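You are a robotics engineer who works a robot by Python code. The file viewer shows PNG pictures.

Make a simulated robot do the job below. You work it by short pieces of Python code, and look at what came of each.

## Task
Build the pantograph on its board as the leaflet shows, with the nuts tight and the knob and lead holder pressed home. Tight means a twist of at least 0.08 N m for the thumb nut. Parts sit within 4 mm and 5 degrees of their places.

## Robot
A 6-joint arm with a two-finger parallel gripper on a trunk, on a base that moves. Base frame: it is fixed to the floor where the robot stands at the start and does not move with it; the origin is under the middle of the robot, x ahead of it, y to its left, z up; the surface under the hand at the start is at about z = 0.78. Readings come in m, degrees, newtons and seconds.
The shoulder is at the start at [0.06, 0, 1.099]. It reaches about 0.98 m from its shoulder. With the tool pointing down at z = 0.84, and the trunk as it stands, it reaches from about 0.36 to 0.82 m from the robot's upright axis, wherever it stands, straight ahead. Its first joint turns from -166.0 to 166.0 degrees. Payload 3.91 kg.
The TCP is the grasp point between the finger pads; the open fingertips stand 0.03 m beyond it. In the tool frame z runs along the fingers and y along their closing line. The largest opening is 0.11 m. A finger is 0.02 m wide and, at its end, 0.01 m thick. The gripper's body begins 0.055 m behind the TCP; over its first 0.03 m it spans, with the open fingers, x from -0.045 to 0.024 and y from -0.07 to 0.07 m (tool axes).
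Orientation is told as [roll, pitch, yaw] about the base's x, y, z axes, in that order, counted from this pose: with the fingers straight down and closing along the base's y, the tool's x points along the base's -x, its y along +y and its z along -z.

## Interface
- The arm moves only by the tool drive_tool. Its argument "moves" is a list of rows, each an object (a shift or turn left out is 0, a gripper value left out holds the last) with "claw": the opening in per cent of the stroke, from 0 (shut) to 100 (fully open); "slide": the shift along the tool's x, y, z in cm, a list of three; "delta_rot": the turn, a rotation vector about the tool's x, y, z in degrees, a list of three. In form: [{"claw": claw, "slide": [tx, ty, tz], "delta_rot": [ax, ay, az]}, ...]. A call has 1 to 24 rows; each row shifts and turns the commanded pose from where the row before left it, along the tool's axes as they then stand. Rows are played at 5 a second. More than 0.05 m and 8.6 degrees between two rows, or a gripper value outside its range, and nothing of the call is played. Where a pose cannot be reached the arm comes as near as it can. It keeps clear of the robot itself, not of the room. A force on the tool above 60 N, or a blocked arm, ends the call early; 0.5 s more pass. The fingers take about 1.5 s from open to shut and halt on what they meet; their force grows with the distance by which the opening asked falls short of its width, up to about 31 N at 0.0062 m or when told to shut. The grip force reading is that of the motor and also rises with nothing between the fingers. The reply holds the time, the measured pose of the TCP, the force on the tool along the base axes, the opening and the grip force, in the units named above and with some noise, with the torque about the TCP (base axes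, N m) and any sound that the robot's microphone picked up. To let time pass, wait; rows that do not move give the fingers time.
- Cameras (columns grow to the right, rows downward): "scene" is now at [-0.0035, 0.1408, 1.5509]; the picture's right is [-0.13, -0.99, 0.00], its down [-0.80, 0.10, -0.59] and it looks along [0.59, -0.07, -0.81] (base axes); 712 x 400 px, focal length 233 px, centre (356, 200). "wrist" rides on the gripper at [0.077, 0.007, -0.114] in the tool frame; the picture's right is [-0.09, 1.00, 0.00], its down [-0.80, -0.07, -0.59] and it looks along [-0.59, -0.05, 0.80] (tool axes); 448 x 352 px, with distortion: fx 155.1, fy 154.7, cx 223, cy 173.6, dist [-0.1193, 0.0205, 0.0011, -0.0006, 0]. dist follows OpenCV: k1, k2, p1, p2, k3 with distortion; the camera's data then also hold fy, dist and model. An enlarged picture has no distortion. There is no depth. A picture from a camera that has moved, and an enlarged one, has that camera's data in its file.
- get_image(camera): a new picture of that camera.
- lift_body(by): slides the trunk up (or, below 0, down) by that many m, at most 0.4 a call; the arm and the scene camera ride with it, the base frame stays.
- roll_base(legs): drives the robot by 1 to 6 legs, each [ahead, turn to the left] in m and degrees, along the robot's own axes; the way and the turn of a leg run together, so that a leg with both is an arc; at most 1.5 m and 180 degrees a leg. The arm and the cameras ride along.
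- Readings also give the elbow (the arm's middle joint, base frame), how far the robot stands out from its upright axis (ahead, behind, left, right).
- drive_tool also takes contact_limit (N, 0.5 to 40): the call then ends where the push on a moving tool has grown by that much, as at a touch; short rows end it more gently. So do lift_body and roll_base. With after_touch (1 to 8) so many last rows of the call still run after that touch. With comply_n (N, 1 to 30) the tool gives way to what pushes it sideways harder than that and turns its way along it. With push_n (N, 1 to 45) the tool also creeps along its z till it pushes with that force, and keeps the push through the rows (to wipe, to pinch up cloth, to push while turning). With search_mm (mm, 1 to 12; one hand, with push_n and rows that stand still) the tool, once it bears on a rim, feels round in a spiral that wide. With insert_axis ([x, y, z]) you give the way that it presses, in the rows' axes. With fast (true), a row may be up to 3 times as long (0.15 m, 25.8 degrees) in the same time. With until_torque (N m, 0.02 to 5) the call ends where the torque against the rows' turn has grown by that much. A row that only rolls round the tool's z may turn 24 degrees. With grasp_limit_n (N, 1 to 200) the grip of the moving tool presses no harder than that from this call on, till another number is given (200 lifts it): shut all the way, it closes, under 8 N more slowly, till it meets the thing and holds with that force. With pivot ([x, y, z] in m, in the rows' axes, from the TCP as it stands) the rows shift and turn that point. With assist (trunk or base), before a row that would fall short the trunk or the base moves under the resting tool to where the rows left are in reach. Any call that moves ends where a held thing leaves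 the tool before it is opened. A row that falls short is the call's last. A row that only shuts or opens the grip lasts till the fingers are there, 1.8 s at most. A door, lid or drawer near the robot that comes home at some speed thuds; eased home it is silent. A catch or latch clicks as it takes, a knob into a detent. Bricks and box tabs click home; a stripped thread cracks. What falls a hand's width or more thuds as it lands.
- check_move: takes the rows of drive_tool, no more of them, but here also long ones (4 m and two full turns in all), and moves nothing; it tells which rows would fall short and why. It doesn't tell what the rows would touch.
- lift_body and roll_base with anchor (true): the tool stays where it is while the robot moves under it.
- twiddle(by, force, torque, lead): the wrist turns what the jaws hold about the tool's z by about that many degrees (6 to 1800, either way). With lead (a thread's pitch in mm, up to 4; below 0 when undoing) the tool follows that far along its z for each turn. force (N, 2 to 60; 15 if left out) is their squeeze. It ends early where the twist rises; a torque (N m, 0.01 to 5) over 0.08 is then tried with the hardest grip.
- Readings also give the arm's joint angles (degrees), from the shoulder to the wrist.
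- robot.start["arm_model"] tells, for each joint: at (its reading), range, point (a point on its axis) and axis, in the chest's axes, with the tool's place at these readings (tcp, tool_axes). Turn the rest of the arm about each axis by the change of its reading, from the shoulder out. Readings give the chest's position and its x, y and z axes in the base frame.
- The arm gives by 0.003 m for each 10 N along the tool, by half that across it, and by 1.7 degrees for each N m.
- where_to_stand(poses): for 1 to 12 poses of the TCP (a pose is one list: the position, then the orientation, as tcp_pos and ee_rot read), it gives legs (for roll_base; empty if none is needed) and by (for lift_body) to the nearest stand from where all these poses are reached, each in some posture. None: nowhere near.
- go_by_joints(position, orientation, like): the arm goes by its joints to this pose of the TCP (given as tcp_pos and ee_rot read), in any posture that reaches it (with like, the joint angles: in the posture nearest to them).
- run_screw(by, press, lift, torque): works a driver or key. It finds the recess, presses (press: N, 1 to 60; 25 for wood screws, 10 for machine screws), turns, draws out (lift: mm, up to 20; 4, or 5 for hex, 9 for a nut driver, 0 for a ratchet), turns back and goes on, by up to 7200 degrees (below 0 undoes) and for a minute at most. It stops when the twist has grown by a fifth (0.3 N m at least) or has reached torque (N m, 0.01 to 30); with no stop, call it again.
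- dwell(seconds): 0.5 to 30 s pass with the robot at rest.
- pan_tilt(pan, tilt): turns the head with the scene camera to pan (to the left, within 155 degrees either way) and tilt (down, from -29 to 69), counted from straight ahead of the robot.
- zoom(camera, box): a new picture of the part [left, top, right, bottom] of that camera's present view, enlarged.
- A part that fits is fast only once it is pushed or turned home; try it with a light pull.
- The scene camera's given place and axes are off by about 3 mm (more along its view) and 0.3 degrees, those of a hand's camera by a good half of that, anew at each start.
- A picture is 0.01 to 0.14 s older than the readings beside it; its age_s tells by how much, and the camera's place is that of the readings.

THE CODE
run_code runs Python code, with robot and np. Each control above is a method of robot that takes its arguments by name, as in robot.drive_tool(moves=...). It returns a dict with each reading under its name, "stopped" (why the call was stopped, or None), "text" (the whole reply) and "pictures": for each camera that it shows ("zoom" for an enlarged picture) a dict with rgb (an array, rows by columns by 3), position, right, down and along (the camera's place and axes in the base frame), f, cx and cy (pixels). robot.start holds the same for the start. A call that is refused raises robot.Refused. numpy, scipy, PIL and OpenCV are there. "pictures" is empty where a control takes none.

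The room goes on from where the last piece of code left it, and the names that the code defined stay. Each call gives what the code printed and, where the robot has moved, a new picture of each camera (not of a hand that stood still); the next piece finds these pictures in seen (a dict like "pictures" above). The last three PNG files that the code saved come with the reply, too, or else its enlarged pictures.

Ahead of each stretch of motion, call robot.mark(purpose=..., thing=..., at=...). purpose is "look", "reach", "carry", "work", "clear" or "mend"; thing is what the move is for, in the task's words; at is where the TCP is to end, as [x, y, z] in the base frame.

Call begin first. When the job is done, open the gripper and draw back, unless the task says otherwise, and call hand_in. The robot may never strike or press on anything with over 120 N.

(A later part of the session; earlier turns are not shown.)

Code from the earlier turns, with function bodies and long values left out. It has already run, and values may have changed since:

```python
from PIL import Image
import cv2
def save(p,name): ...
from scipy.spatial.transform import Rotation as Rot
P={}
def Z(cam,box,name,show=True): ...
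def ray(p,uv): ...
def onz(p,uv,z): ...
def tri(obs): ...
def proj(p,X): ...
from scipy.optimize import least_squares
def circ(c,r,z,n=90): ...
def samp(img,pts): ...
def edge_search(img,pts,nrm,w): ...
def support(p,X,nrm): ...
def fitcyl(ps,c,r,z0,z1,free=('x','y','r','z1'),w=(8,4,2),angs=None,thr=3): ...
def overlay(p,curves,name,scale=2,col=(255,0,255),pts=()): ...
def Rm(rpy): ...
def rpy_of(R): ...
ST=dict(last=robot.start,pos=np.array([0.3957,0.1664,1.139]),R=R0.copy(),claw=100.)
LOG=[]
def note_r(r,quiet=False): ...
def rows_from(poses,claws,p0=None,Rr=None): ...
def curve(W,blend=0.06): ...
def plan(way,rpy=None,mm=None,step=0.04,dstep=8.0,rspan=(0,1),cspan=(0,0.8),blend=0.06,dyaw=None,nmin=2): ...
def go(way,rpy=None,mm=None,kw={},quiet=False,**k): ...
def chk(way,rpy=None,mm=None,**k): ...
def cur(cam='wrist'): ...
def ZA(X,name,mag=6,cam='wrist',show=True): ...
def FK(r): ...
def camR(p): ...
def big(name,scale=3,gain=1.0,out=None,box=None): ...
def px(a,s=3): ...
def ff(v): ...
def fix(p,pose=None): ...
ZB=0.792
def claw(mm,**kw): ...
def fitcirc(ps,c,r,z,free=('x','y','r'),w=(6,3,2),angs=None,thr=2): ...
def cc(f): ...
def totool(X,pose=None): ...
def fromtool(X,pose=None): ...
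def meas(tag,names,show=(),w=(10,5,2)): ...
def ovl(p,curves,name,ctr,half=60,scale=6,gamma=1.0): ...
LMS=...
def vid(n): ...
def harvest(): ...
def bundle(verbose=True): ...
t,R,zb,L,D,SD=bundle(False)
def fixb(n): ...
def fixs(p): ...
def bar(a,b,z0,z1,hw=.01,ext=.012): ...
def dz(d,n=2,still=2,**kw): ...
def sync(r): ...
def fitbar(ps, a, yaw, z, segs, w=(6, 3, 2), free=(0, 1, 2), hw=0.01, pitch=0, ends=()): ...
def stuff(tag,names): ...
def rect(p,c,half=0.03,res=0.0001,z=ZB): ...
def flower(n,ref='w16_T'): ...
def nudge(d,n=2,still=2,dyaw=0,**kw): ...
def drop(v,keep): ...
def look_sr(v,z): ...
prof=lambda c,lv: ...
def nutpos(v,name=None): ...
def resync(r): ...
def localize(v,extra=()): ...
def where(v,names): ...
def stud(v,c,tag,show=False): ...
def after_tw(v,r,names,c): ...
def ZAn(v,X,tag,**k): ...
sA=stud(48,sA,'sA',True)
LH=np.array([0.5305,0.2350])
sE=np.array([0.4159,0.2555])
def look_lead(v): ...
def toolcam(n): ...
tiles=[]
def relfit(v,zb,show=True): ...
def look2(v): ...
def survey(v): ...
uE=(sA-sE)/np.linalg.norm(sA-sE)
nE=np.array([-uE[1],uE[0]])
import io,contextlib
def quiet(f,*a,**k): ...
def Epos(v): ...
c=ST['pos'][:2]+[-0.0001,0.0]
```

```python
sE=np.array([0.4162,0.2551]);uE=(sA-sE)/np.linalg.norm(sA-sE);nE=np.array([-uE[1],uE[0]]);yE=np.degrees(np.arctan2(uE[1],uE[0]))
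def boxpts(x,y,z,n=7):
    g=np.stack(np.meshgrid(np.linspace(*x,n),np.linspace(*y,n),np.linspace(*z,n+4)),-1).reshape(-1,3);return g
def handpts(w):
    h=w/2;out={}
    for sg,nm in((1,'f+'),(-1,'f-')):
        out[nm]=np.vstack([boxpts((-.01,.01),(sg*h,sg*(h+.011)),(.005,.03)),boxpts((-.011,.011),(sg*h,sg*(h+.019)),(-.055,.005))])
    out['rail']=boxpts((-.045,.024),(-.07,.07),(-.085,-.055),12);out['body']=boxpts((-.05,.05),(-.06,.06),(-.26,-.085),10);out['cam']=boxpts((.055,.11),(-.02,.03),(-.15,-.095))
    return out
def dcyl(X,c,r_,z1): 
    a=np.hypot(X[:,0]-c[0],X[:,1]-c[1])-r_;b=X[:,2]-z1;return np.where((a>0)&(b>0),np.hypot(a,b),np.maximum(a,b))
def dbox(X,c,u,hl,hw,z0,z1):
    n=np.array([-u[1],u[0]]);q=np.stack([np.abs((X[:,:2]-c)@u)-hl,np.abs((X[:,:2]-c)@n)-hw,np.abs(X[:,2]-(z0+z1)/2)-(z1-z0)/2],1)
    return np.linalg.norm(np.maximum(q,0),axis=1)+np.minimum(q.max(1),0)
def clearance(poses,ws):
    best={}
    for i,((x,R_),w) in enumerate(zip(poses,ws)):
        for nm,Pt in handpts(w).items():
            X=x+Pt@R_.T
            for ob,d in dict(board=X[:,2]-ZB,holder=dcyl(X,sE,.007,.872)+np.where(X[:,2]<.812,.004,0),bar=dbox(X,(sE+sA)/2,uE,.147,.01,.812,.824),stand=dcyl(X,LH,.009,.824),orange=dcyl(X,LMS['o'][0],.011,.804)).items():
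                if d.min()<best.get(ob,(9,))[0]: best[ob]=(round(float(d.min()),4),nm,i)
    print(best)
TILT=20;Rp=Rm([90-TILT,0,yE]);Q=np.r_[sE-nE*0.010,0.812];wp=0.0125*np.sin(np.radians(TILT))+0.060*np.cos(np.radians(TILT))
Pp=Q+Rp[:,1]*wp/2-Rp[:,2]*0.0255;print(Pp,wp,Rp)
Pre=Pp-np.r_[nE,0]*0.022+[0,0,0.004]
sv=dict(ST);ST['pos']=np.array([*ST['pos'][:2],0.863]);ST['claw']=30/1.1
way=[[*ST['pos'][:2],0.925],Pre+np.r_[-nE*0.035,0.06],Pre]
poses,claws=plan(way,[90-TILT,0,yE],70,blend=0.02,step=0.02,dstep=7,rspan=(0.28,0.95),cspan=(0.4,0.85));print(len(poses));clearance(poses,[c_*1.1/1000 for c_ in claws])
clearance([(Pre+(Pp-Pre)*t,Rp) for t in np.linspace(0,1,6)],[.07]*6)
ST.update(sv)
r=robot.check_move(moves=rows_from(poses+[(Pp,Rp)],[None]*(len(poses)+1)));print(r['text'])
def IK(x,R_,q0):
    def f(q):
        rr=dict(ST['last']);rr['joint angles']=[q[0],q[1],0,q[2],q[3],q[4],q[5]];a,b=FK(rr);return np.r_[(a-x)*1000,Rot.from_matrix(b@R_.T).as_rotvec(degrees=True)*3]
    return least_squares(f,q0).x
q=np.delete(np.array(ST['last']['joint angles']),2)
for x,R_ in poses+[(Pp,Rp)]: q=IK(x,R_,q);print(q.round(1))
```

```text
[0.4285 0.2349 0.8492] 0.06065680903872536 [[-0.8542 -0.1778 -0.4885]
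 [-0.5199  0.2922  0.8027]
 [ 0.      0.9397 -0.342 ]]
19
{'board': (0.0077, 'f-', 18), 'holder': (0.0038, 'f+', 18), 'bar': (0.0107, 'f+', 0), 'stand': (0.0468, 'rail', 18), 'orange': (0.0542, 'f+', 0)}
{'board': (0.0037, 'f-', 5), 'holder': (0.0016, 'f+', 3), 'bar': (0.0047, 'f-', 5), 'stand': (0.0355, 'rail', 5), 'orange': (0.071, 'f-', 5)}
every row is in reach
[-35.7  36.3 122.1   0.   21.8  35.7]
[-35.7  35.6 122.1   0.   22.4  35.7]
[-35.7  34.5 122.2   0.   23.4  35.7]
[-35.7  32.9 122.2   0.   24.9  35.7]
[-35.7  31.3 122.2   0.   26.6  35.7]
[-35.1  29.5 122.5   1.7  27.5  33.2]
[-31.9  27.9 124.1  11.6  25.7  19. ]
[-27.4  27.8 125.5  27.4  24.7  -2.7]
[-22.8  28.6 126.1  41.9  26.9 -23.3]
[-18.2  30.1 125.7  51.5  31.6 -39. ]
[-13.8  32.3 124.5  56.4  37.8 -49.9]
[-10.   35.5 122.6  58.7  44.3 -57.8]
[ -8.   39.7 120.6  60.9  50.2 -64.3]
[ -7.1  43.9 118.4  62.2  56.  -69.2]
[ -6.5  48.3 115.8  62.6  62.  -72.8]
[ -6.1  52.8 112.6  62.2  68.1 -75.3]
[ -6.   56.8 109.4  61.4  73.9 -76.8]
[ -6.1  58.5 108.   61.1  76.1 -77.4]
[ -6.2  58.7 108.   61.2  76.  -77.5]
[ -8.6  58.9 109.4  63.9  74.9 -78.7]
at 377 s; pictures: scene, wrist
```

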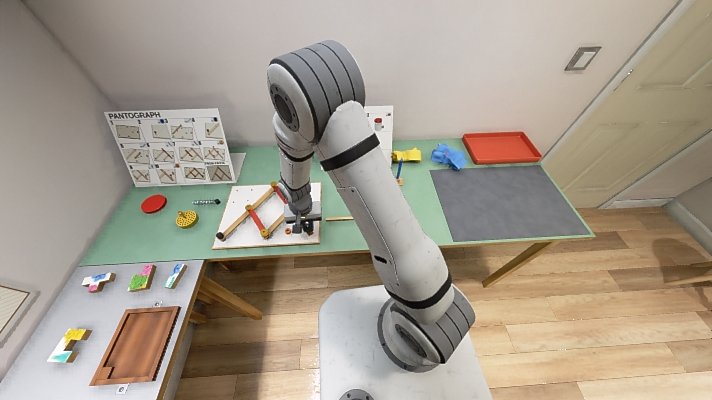

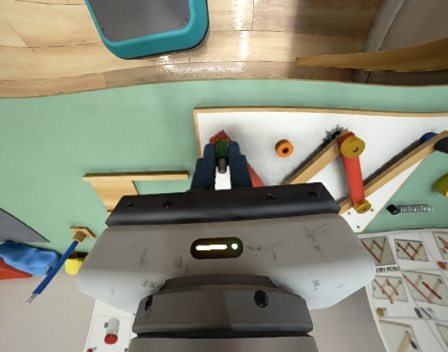

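```python
Pre=Pp-Rp[:,2]*0.03
robot.mark(purpose='clear',thing='lead holder',at=[*sE,0.925])
r=dz(0.0065,2,0)
claw(30)
ZAn(71,[*sE,0.845],'lead',mag=5);ZA([*sE,0.82],'s71_E',cam='scene',mag=12,show=False);Epos(71)
robot.mark(purpose='reach',thing='lead holder and the red bar under it',at=list(Pp))
way=[[*ST['pos'][:2],0.925],Pre+np.r_[-nE*0.03,0.055],Pre]
k=dict(blend=0.02,step=0.02,dstep=6,rspan=(0.28,0.95),cspan=(0.4,0.85))
poses,claws=plan(way,[90-TILT,0,yE],70,**k);clearance(poses,[c_*1.1/1000 for c_ in claws]);assert len(poses)<=24
r=go(way,[90-TILT,0,yE],70,**k)
ZA([*sE,0.838],'w72_side',mag=2.5);ZA([*sE,0.815],'w72_gap')
```

```text
{'time_s': 377.4, 'tcp_pos': [0.4153, 0.2552, 0.8634], 'ee_rot': [0.1, 0.0, -0.1], 'contact_force': [-0.8, -1.9, 6.5], 'ft_torque': [-0.13, 0.03, 0.03], 'width': 0.0126, 'grasp_force': 30.6, 'stopped': None}
    joint angles: [-35.6, 36.3, 0.0, 122.2, 0.2, 21.5, 35.5] | joints allow a turn about the tool's z of: [130.0, -210.0]
{'time_s': 378.6, 'tcp_pos': [0.4166, 0.2548, 0.8625], 'ee_rot': [0.2, 0.0, -0.1], 'contact_force': [-0.9, 0.2, 0.1], 'ft_torque': [0.01, 0.0, 0.02], 'width': 0.0307, 'grasp_force': 0.1, 'stopped': None}
    mean force: [0.24, 0.09, 0.27] | joint angles: [-35.5, 36.2, 0.0, 122.3, 0.4, 21.3, 35.2] | joints allow a turn about the tool's z of: [130.0, -210.0]
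71 E along -0.27 across -1.06 FK [0.4164 0.2553 0.864 ]
{'board': (0.014, 'f-', 21), 'holder': (0.008, 'f+', 0), 'bar': (0.0102, 'f+', 0), 'stand': (0.0521, 'rail', 21), 'orange': (0.054, 'f+', 0)}
{'time_s': 383.4, 'tcp_pos': [0.4432, 0.2115, 0.8586], 'ee_rot': [69.9, 0.1, 31.4], 'contact_force': [0.6, -0.1, -0.2], 'ft_torque': [0.04, 0.05, 0.0], 'width': 0.0707, 'grasp_force': 0.1, 'stopped': None}
    joint angles: [-5.6, 57.9, 0.0, 107.9, 60.4, 76.5, -76.9] | joints allow a turn about the tool's z of: [250.0, -90.0]
    rows 22 cmd [0.4431 0.2109 0.8595] [70.     0.    31.324] err mm [ 0.0808  0.6326 -0.8815]
at 383 s; pictures: scene, wrist, w72_side.png, w72_gap.png
```

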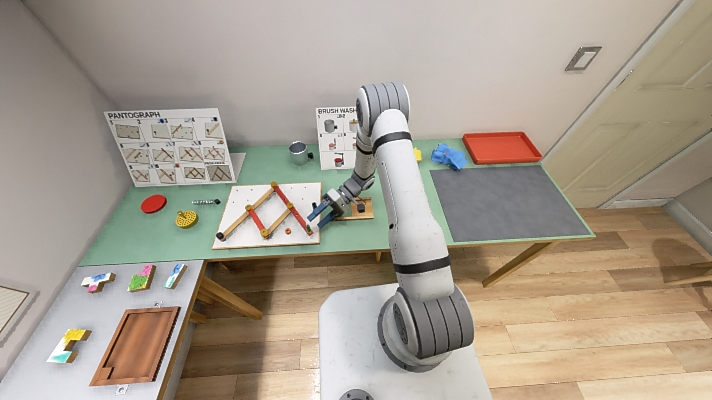

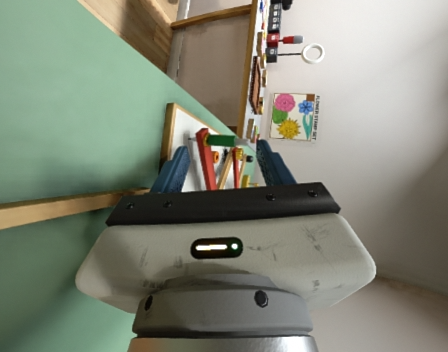

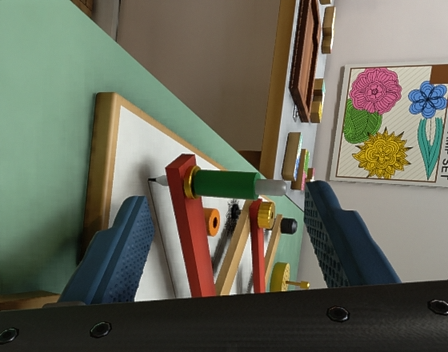

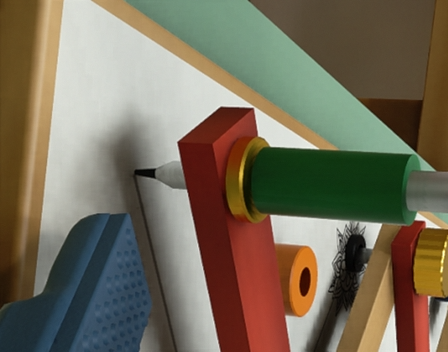

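```python
Eline=onz(fixb('w1_blue'),(54,88),ZB);print('line end',Eline)
CNR=onz(fixb('w68_xcNR'),(240.5,188.5),ZB);print('corner',CNR)
ZA([*sE,0.86],'w72_top',show=False);ZA(CNR,'w72_c',show=False)
where(72,['o','kO'])
def hold_model(c,z0): return prof(c,[(.007,z0),(.007,z0+.032),(.004,z0+.046),(.0025,z0+.048),(.0005,z0-.031)])
def bar_model(c,dz_=0): return bar(sA,c,.812+dz_,.82+dz_)+prof(c,[(.009,.82+dz_),(.0085,.824+dz_)])
ims=[]
for n_ in ('w72_gap','w72_top','w72_c'):
    overlay(fixb(n_),hold_model(sE,.824)+bar_model(sE),'t',2,pts=[Eline,CNR]);ims.append(np.rot90(np.array(Image.open('t.png'))))
Image.fromarray(np.hstack(ims[:2])).save('a.png');Image.fromarray(ims[2]).save('b.png')
Image.fromarray(np.rot90(cv2.resize(P['w72_gap']['rgb'][90:270,110:330],None,fx=5,fy=5,interpolation=cv2.INTER_CUBIC))).save('c.png')
```

```text
line end [0.4168 0.2555 0.792 ]
corner [0.3848 0.2277 0.792 ]
view 72 ['o', 'kO'] delta [ 0.27  0.26 -0.29 -0.09  0.03  0.09] sd [0.27 0.69 0.42 0.07 0.12 0.06] maxres 0.4
at 383 s; pictures: a.png, b.png, c.png
```

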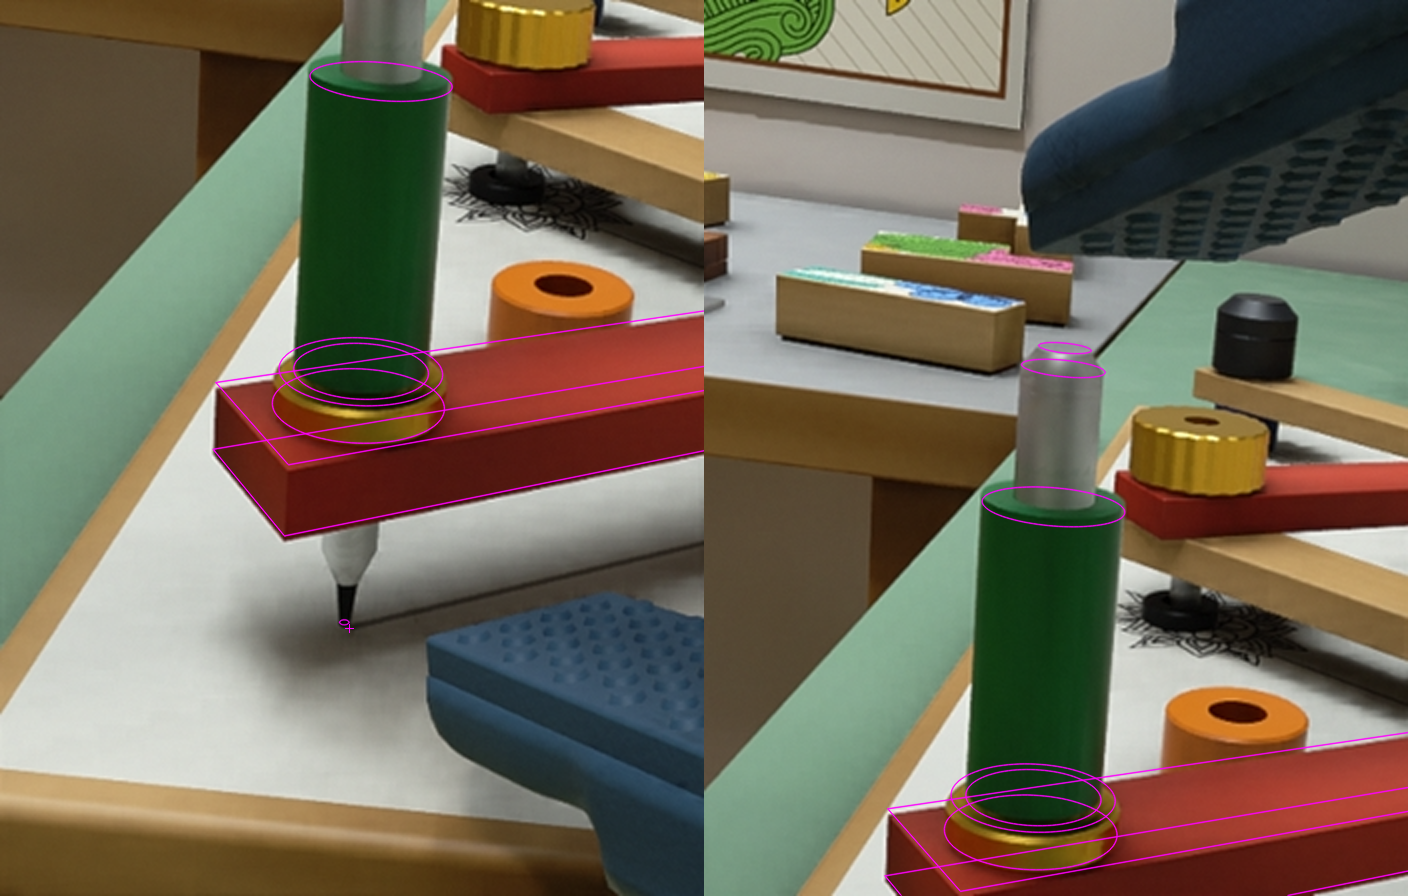

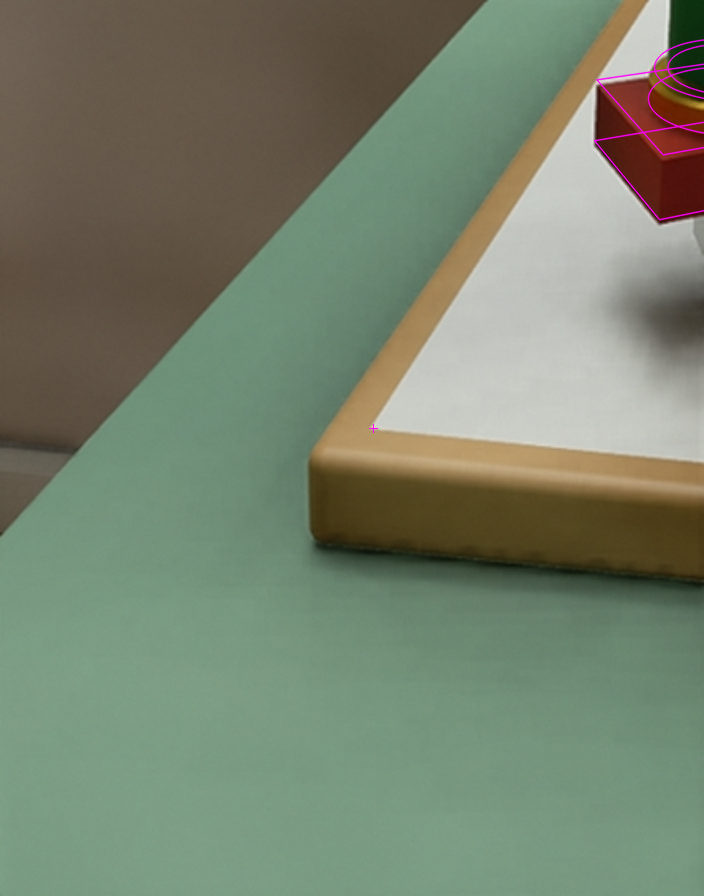

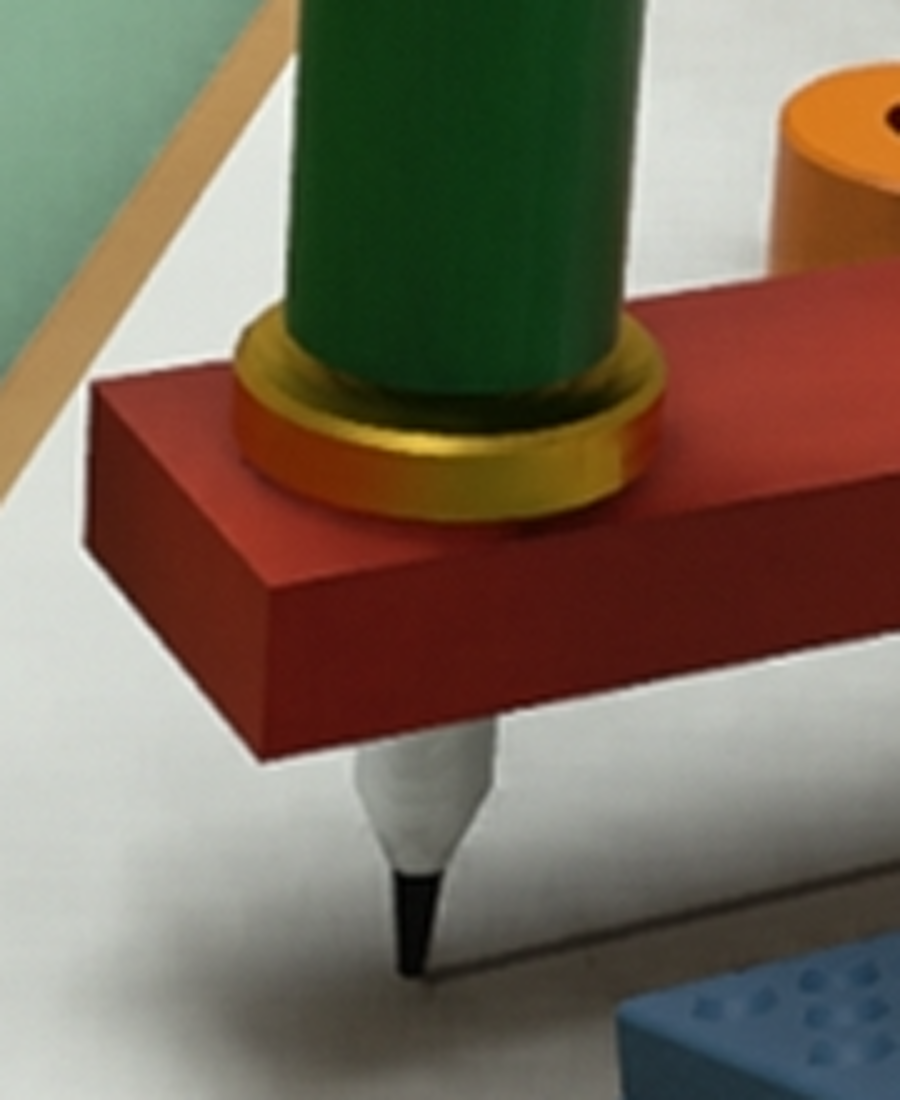

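```python
r=go([Pp-[0.0002,0.0003,0]],step=0.005,kw=dict(contact_limit=3))
def side(v,out='a'):
    ZAn(v,[*sE,0.815],'gap');ZAn(v,[*sE,0.86],'top');stuff(f'w{v}',['o','kO']);harvest();drop(v,['o','kO'])
    try: localize(v)
    except Exception: D[v]=D[72].copy();print('no landmarks')
    ims=[np.rot90(cv2.resize(P[f'w{v}_{k}']['rgb'],None,fx=2,fy=2,interpolation=cv2.INTER_CUBIC)) for k in ('gap','top')]
    Image.fromarray(np.hstack(ims)).save(out+'.png')
side(73)
ZA([*sE,0.83],'s73_E',cam='scene',mag=12)
```

```text
{'time_s': 385.3, 'tcp_pos': [0.4284, 0.236, 0.8485], 'ee_rot': [69.9, 0.2, 31.4], 'contact_force': [0.8, -0.4, -0.2], 'ft_torque': [0.0, 0.02, 0.02], 'width': 0.0707, 'grasp_force': 0.1, 'stopped': None}
    joint angles: [-8.6, 58.8, 0.0, 109.4, 63.8, 74.8, -78.8] | joints allow a turn about the tool's z of: [250.0, -90.0]
    rows 8 cmd [0.4283 0.2346 0.8492] [70.     0.    31.324] err mm [ 0.1365  1.3509 -0.7209]
view 73 ['kO'] delta [ 0.19  0.69 -0.21 -0.17  0.12  0.06] sd [0.54 0.79 0.55 0.09 0.12 0.09] maxres 0.2
at 385 s; pictures: scene, wrist, a.png, s73_E.png
```

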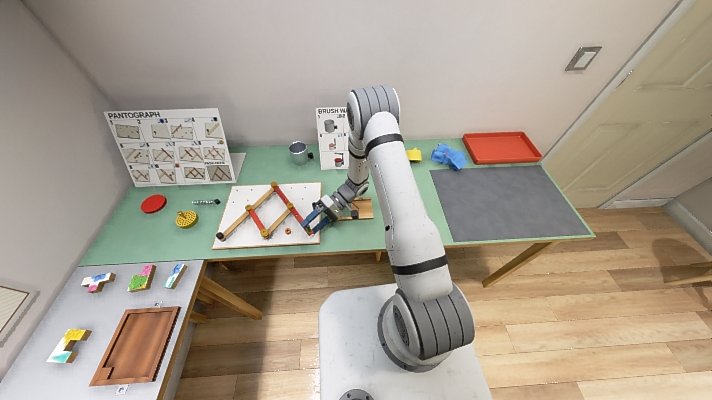

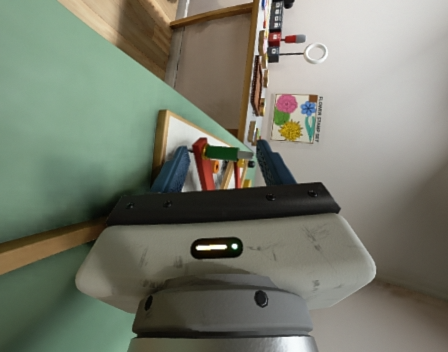

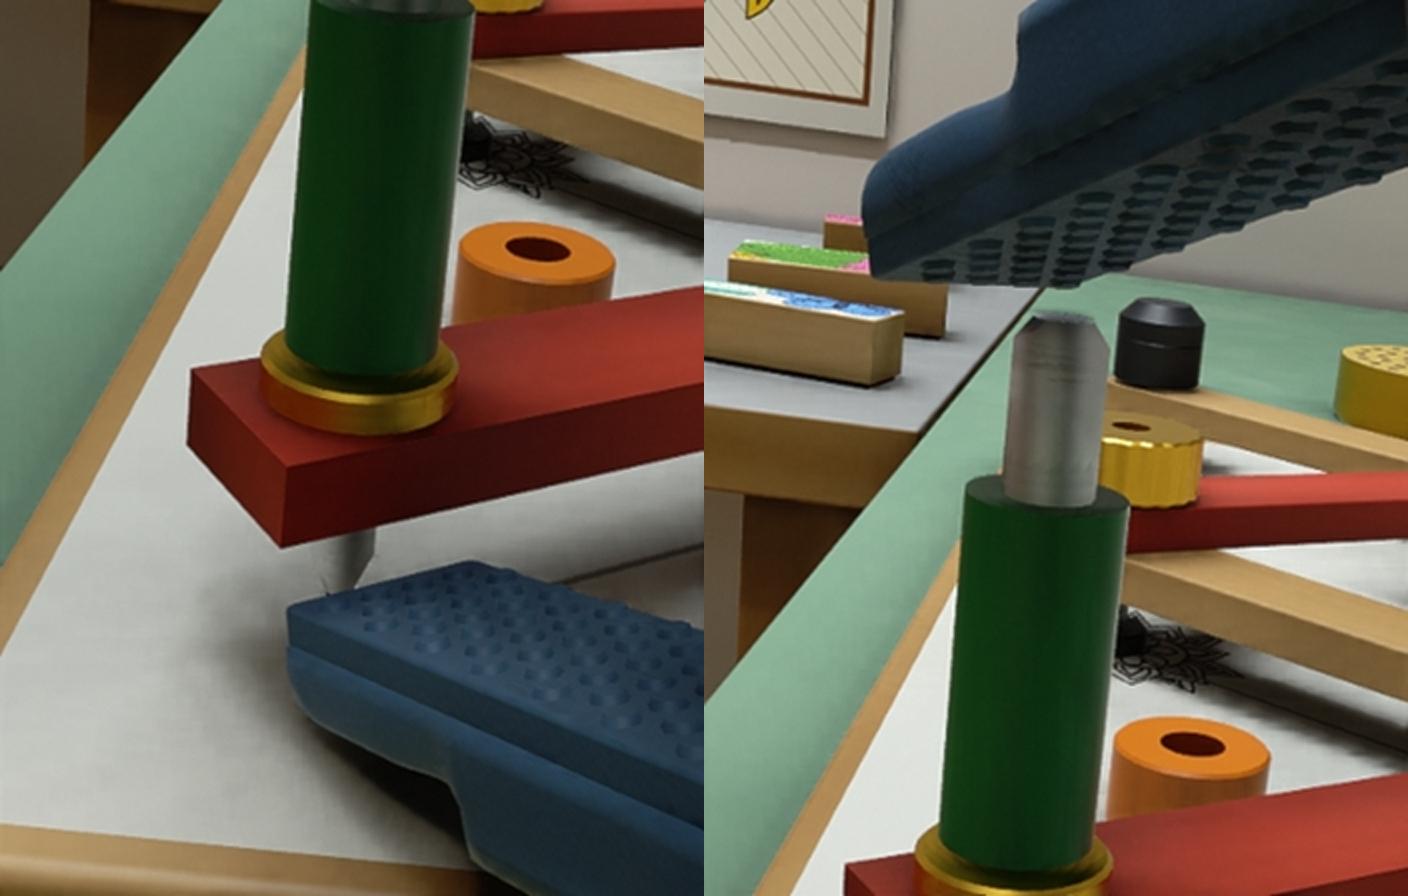

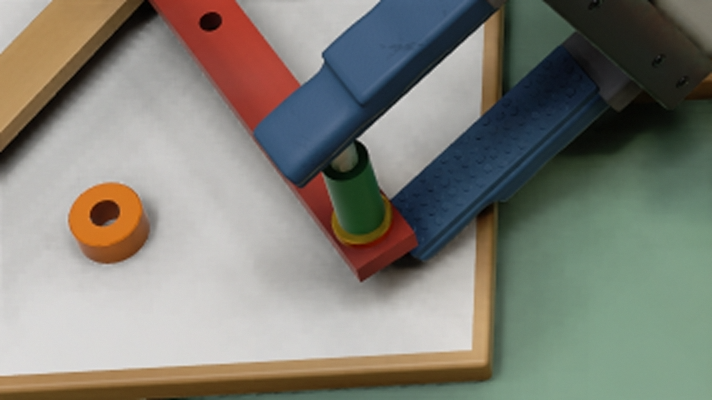

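```python
robot.mark(purpose='work',thing='lead holder',at=list(ST['pos']))
r=claw(0,grasp_limit_n=16)
side(74)
```

```text
{'time_s': 390.5, 'tcp_pos': [0.4282, 0.236, 0.8486], 'ee_rot': [69.9, 0.2, 31.4], 'contact_force': [-0.1, 0.1, 1.2], 'ft_torque': [0.01, 0.03, -0.01], 'width': 0.0587, 'grasp_force': 14.3, 'stopped': None}
    mean force: [-0.15, -0.07, 0.8] | joint angles: [-8.6, 58.8, 0.0, 109.5, 63.8, 74.8, -78.8] | joints allow a turn about the tool's z of: [250.0, -90.0] | heard: snap
no landmarks
at 391 s; pictures: scene, wrist, a.png
```

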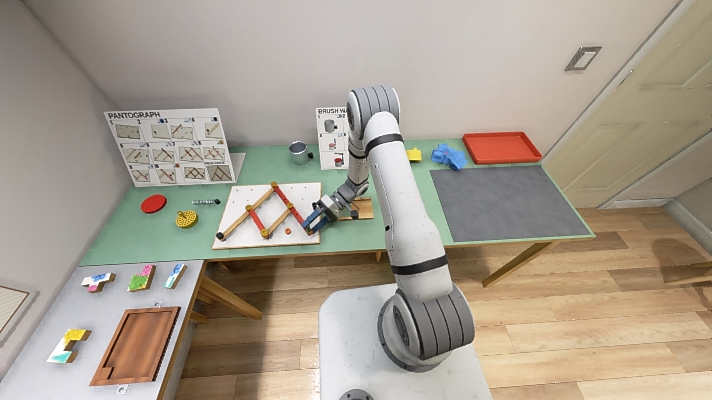

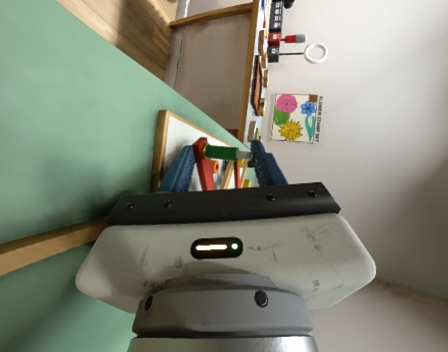

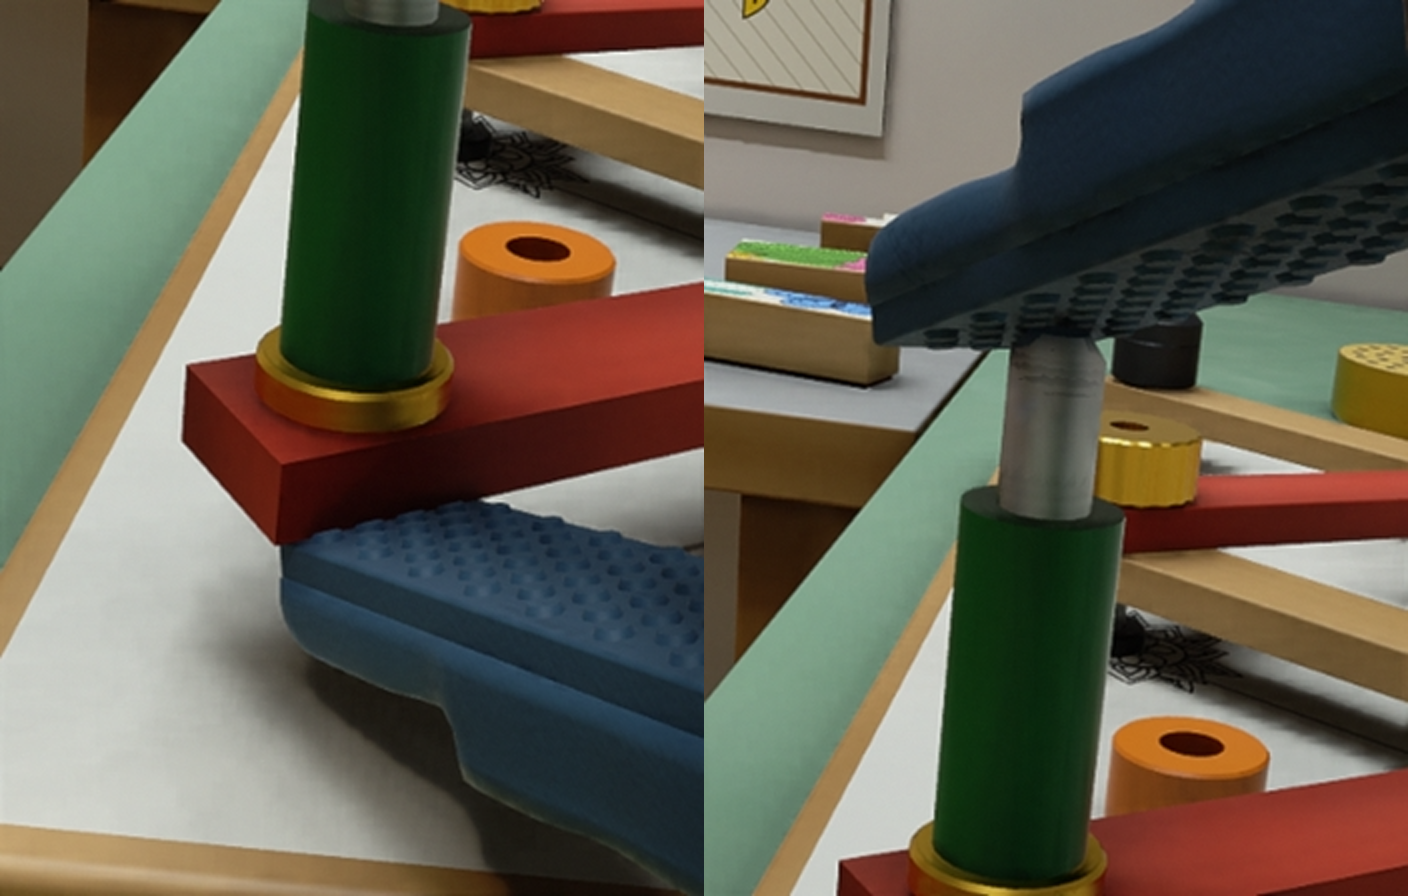

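```python
robot.mark(purpose='clear',thing='lead holder',at=list(Pre))
claw(70,grasp_limit_n=200)
side(75,'b')
r=go([Pre],step=0.008)
side(76,'a')
way=[Pre+np.r_[-nE*0.03,0.055],[*sE,0.925],[*sE,0.868]]
k=dict(blend=0.02,step=0.02,dstep=6,rspan=(0.05,0.72),cspan=(0.2,0.6))
poses,claws=plan(way,[0,0,0],32,**k);clearance(poses,[c_*1.1/1000 if c_ else .07 for c_ in claws]);print(len(poses))
```

```text
{'time_s': 391.8, 'tcp_pos': [0.4284, 0.2361, 0.8483], 'ee_rot': [70.0, 0.2, 31.4], 'contact_force': [-0.2, 0.1, -0.9], 'ft_torque': [0.01, 0.02, -0.03], 'width': 0.0698, 'grasp_force': 0.1, 'stopped': None}
    mean force: [-0.38, 0.1, 0.54] | joint angles: [-8.6, 58.9, 0.0, 109.4, 63.8, 74.8, -78.8] | joints allow a turn about the tool's z of: [250.0, -90.0]
view 75 ['kO'] delta [ 0.2   0.75 -0.28 -0.08  0.17  0.06] sd [0.54 0.79 0.55 0.09 0.12 0.09] maxres 0.2
{'time_s': 393.1, 'tcp_pos': [0.4445, 0.2126, 0.8581], 'ee_rot': [70.0, 0.2, 31.3], 'contact_force': [0.2, 0.3, -0.8], 'ft_torque': [0.01, -0.01, -0.02], 'width': 0.0698, 'grasp_force': 0.1, 'stopped': None}
    joint angles: [-5.5, 58.1, 0.0, 107.9, 60.4, 76.5, -76.9] | joints allow a turn about the tool's z of: [250.0, -90.0]
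    rows 5 cmd [0.4431 0.2109 0.8595] [70.     0.    31.324] err mm [ 1.3808  1.7326 -1.3815]
view 76 ['o', 'kO'] delta [ 0.61 -0.66 -1.96  0.17  0.17  0.  ] sd [0.27 1.35 0.8  0.12 0.12 0.06] maxres 2.2
{'board': (0.015, 'f-', 0), 'holder': (0.009, 'f-', 21), 'bar': (0.014, 'f+', 21), 'stand': (0.0528, 'rail', 0), 'orange': (0.0553, 'f+', 21)}
22
at 393 s; pictures: scene, wrist, b.png, a.png
```

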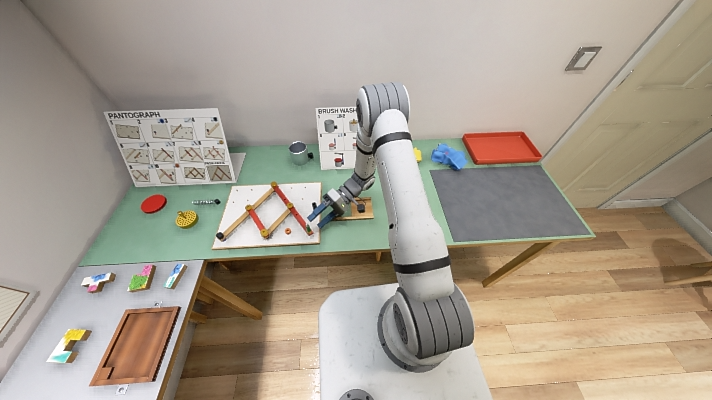

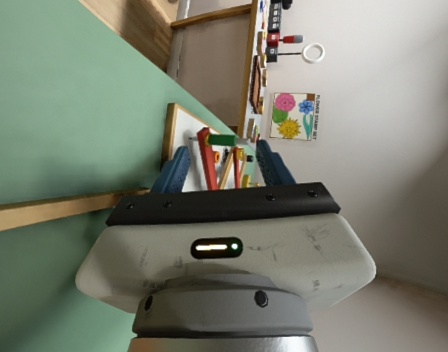

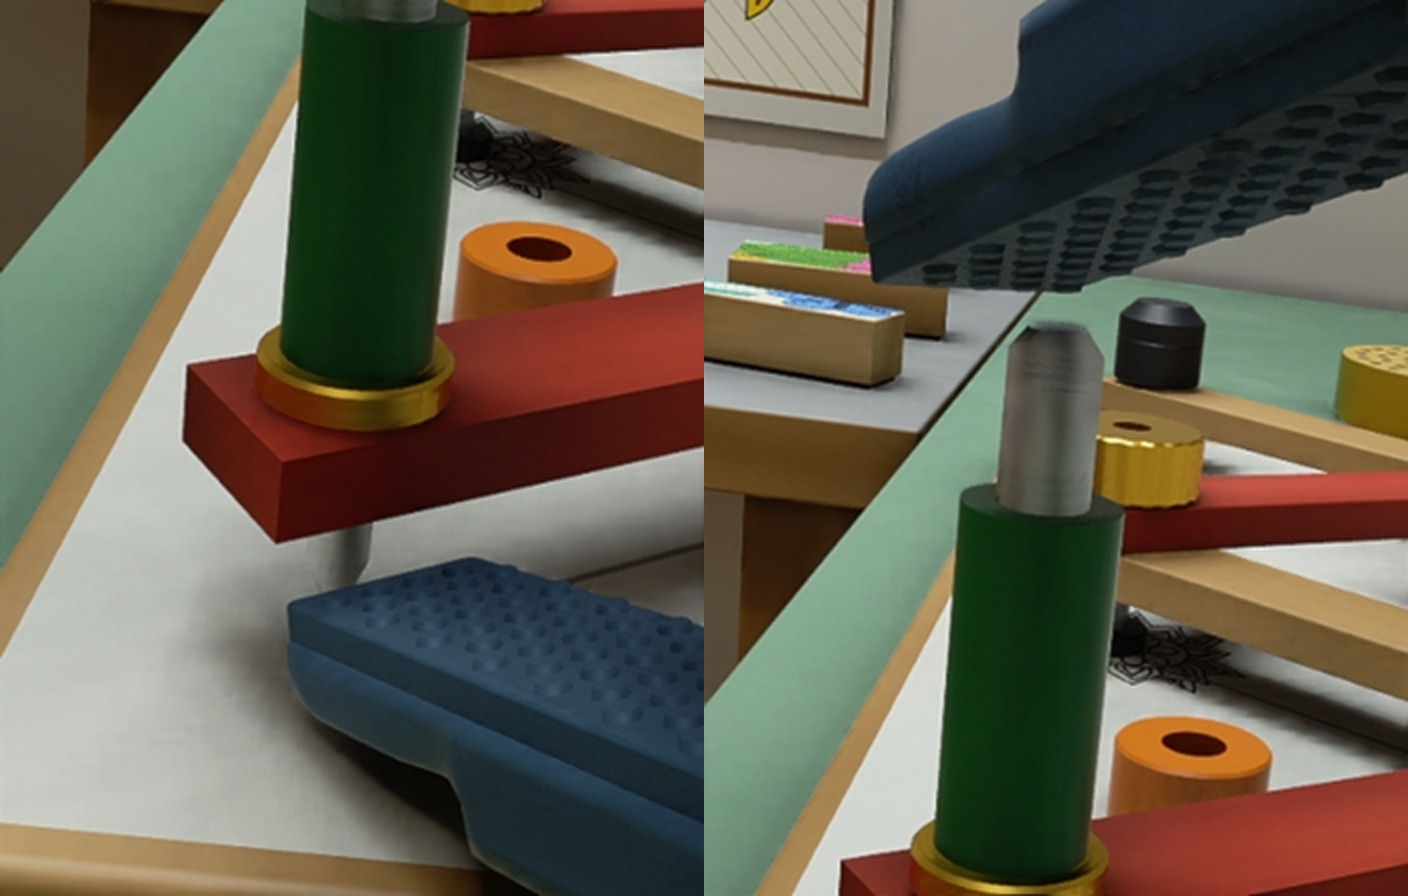

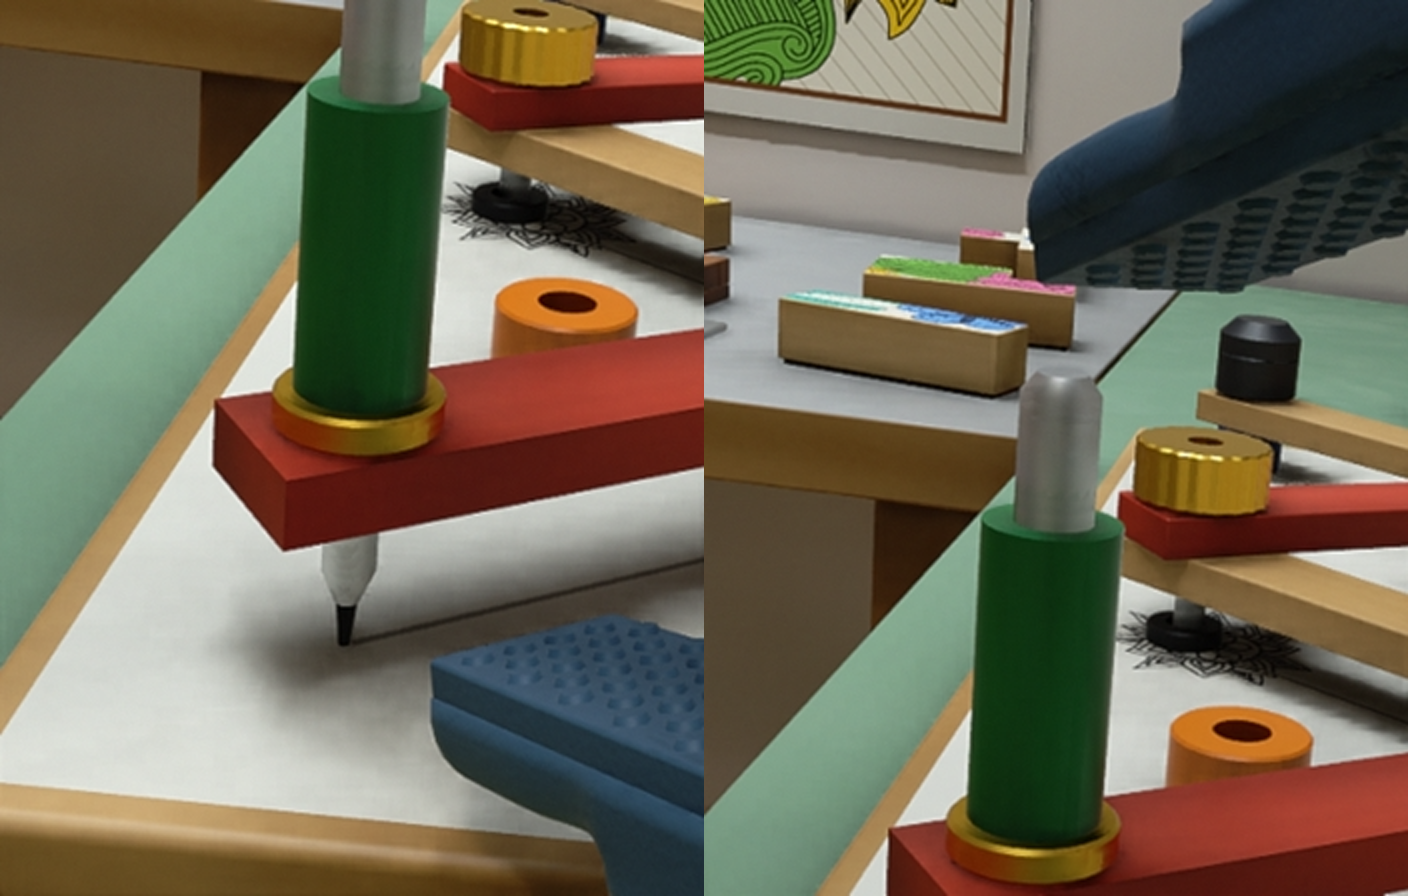

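```python
sE=np.array([0.4159,0.2551])
robot.mark(purpose='reach',thing='lead holder',at=[*sE,0.865])
way=[Pre+np.r_[-nE*0.03,0.055],[*sE,0.925],[*sE,0.865]]
r=go(way,[0,0,0],32,**k)
def pin(v,z=0.8712):
    ZAn(v,CNR,'cn');where(v,['o','p2','p0'])
    p=fixb(ZAn(v,[*sE,0.845],'lead',mag=5))
    f=fitcirc([p],sE,.0025,z,w=(6,3,1.5),thr=1);print('pin',f,'tcp',ST['pos']+D[v][:3]/1000)
    ovl(p,cc(f)+bar_model(sE),f'w{v}_lead',[*sE,0.845],130,3,1.4);return np.array([f['x'],f['y']])
pp=pin(77)
ZA([*sE,0.82],'s77_E',cam='scene',mag=12,show=False);Epos(77)
```

```text
{'time_s': 397.9, 'tcp_pos': [0.416, 0.2558, 0.8639], 'ee_rot': [-0.1, 0.1, -0.2], 'contact_force': [-0.2, 0.3, -0.2], 'ft_torque': [-0.02, 0.0, 0.03], 'width': 0.0329, 'grasp_force': 0.2, 'stopped': None}
    joint angles: [-35.6, 36.2, 0.0, 122.2, 0.2, 21.6, 35.5] | joints allow a turn about the tool's z of: [130.0, -210.0]
    rows 22 cmd [0.4159 0.2551 0.865 ] [ 0.  0. -0.] err mm [ 0.1  0.7 -1.1]
view 77 ['o', 'p0', 'p2'] delta [-0.52 -0.03 -0.37 -0.02  0.05 -0.07] sd [0.33 0.25 0.62 0.1  0.1  0.04] maxres 1.0
pin {'x': 0.41542, 'y': 0.25528, 'r': 0.00251, 'z': 0.8712, 'rms': 0.11408, 'n': 60.0} tcp [0.4154 0.2551 0.8646]
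77 E along -0.30 across -0.64 FK [0.416  0.2555 0.8644]
at 398 s; pictures: scene, wrist, w77_lead.png
```

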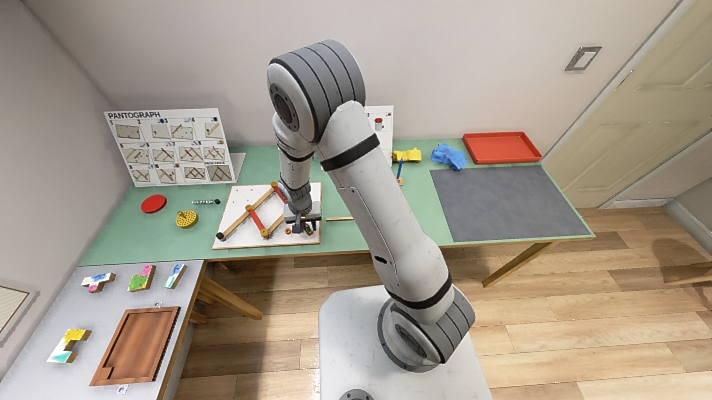

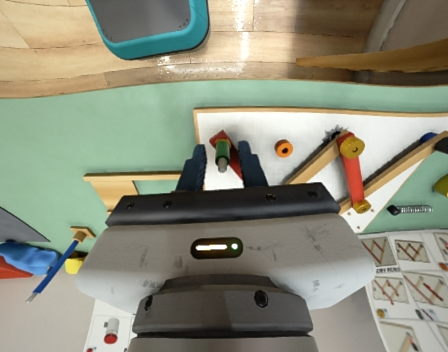

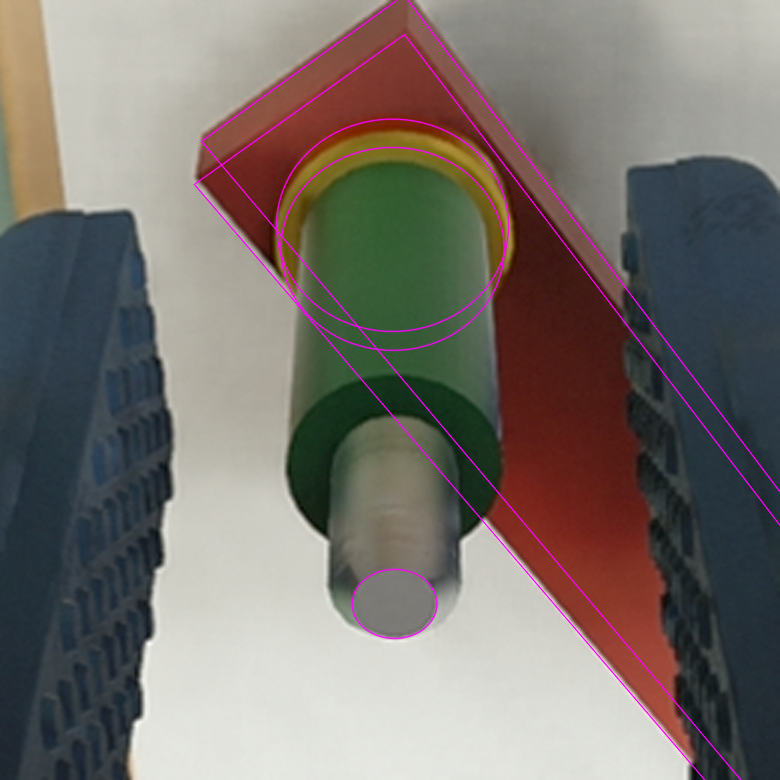

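```python
robot.mark(purpose='work',thing='lead holder',at=[*sE,0.8675])
claw(0,grasp_limit_n=14)
ZAn(78,[*sE,0.845],'lead',mag=5);relfit(78,-0.0411);ZA([*sE,0.82],'s78_E',cam='scene',mag=12,show=False);Epos(78)
r=dz(0.003,2,2)
ZAn(79,[*sE,0.848],'lead',mag=5);relfit(79,-0.0411);ZA([*sE,0.82],'s79_E',cam='scene',mag=12,show=False);Epos(79)
Image.fromarray(np.hstack(tiles[-2:])).save('a.png')
```

```text
{'time_s': 399.7, 'tcp_pos': [0.4164, 0.256, 0.8637], 'ee_rot': [-0.1, 0.1, -0.2], 'contact_force': [0.1, 0.4, 0.2], 'ft_torque': [0.03, -0.01, 0.0], 'width': 0.0127, 'grasp_force': 14.5, 'stopped': None}
    mean force: [-0.07, 0.0, 0.17] | joint angles: [-35.6, 36.3, 0.0, 122.1, 0.2, 21.7, 35.5] | joints allow a turn about the tool's z of: [130.0, -210.0]
bar x,y,yaw,z,hw,pitch [  0.0871   0.0437  31.2    -53.1     10.       0.    ] rms 0.03 n 13
78 green {'x': 0.00053, 'y': -1e-05, 'r': 0.00715, 'z': -0.0415, 'rms': 0.07209, 'n': 44.0}
78 E along -0.26 across -0.81 FK [0.4161 0.2556 0.8639]
{'time_s': 400.6, 'tcp_pos': [0.4166, 0.2555, 0.8646], 'ee_rot': [-0.2, 0.4, 0.0], 'contact_force': [-0.4, -0.3, -1.1], 'ft_torque': [-0.07, 0.09, -0.03], 'width': 0.0127, 'grasp_force': 14.4, 'stopped': None}
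    mean force: [-0.21, 0.26, -0.7] | joint angles: [-35.6, 36.0, 0.0, 122.0, 0.3, 22.3, 35.4] | joints allow a turn about the tool's z of: [130.0, -210.0]
bar x,y,yaw,z,hw,pitch [  0.0495  -0.0818  31.2    -53.1     10.       0.    ] rms 0.00 n 13
79 green {'x': 0.00056, 'y': -0.00011, 'r': 0.00715, 'z': -0.0415, 'rms': 0.01558, 'n': 44.0}
79 E along 0.83 across -1.18 FK [0.4162 0.2558 0.8664]
at 401 s; pictures: scene, wrist, t.png, a.png
```

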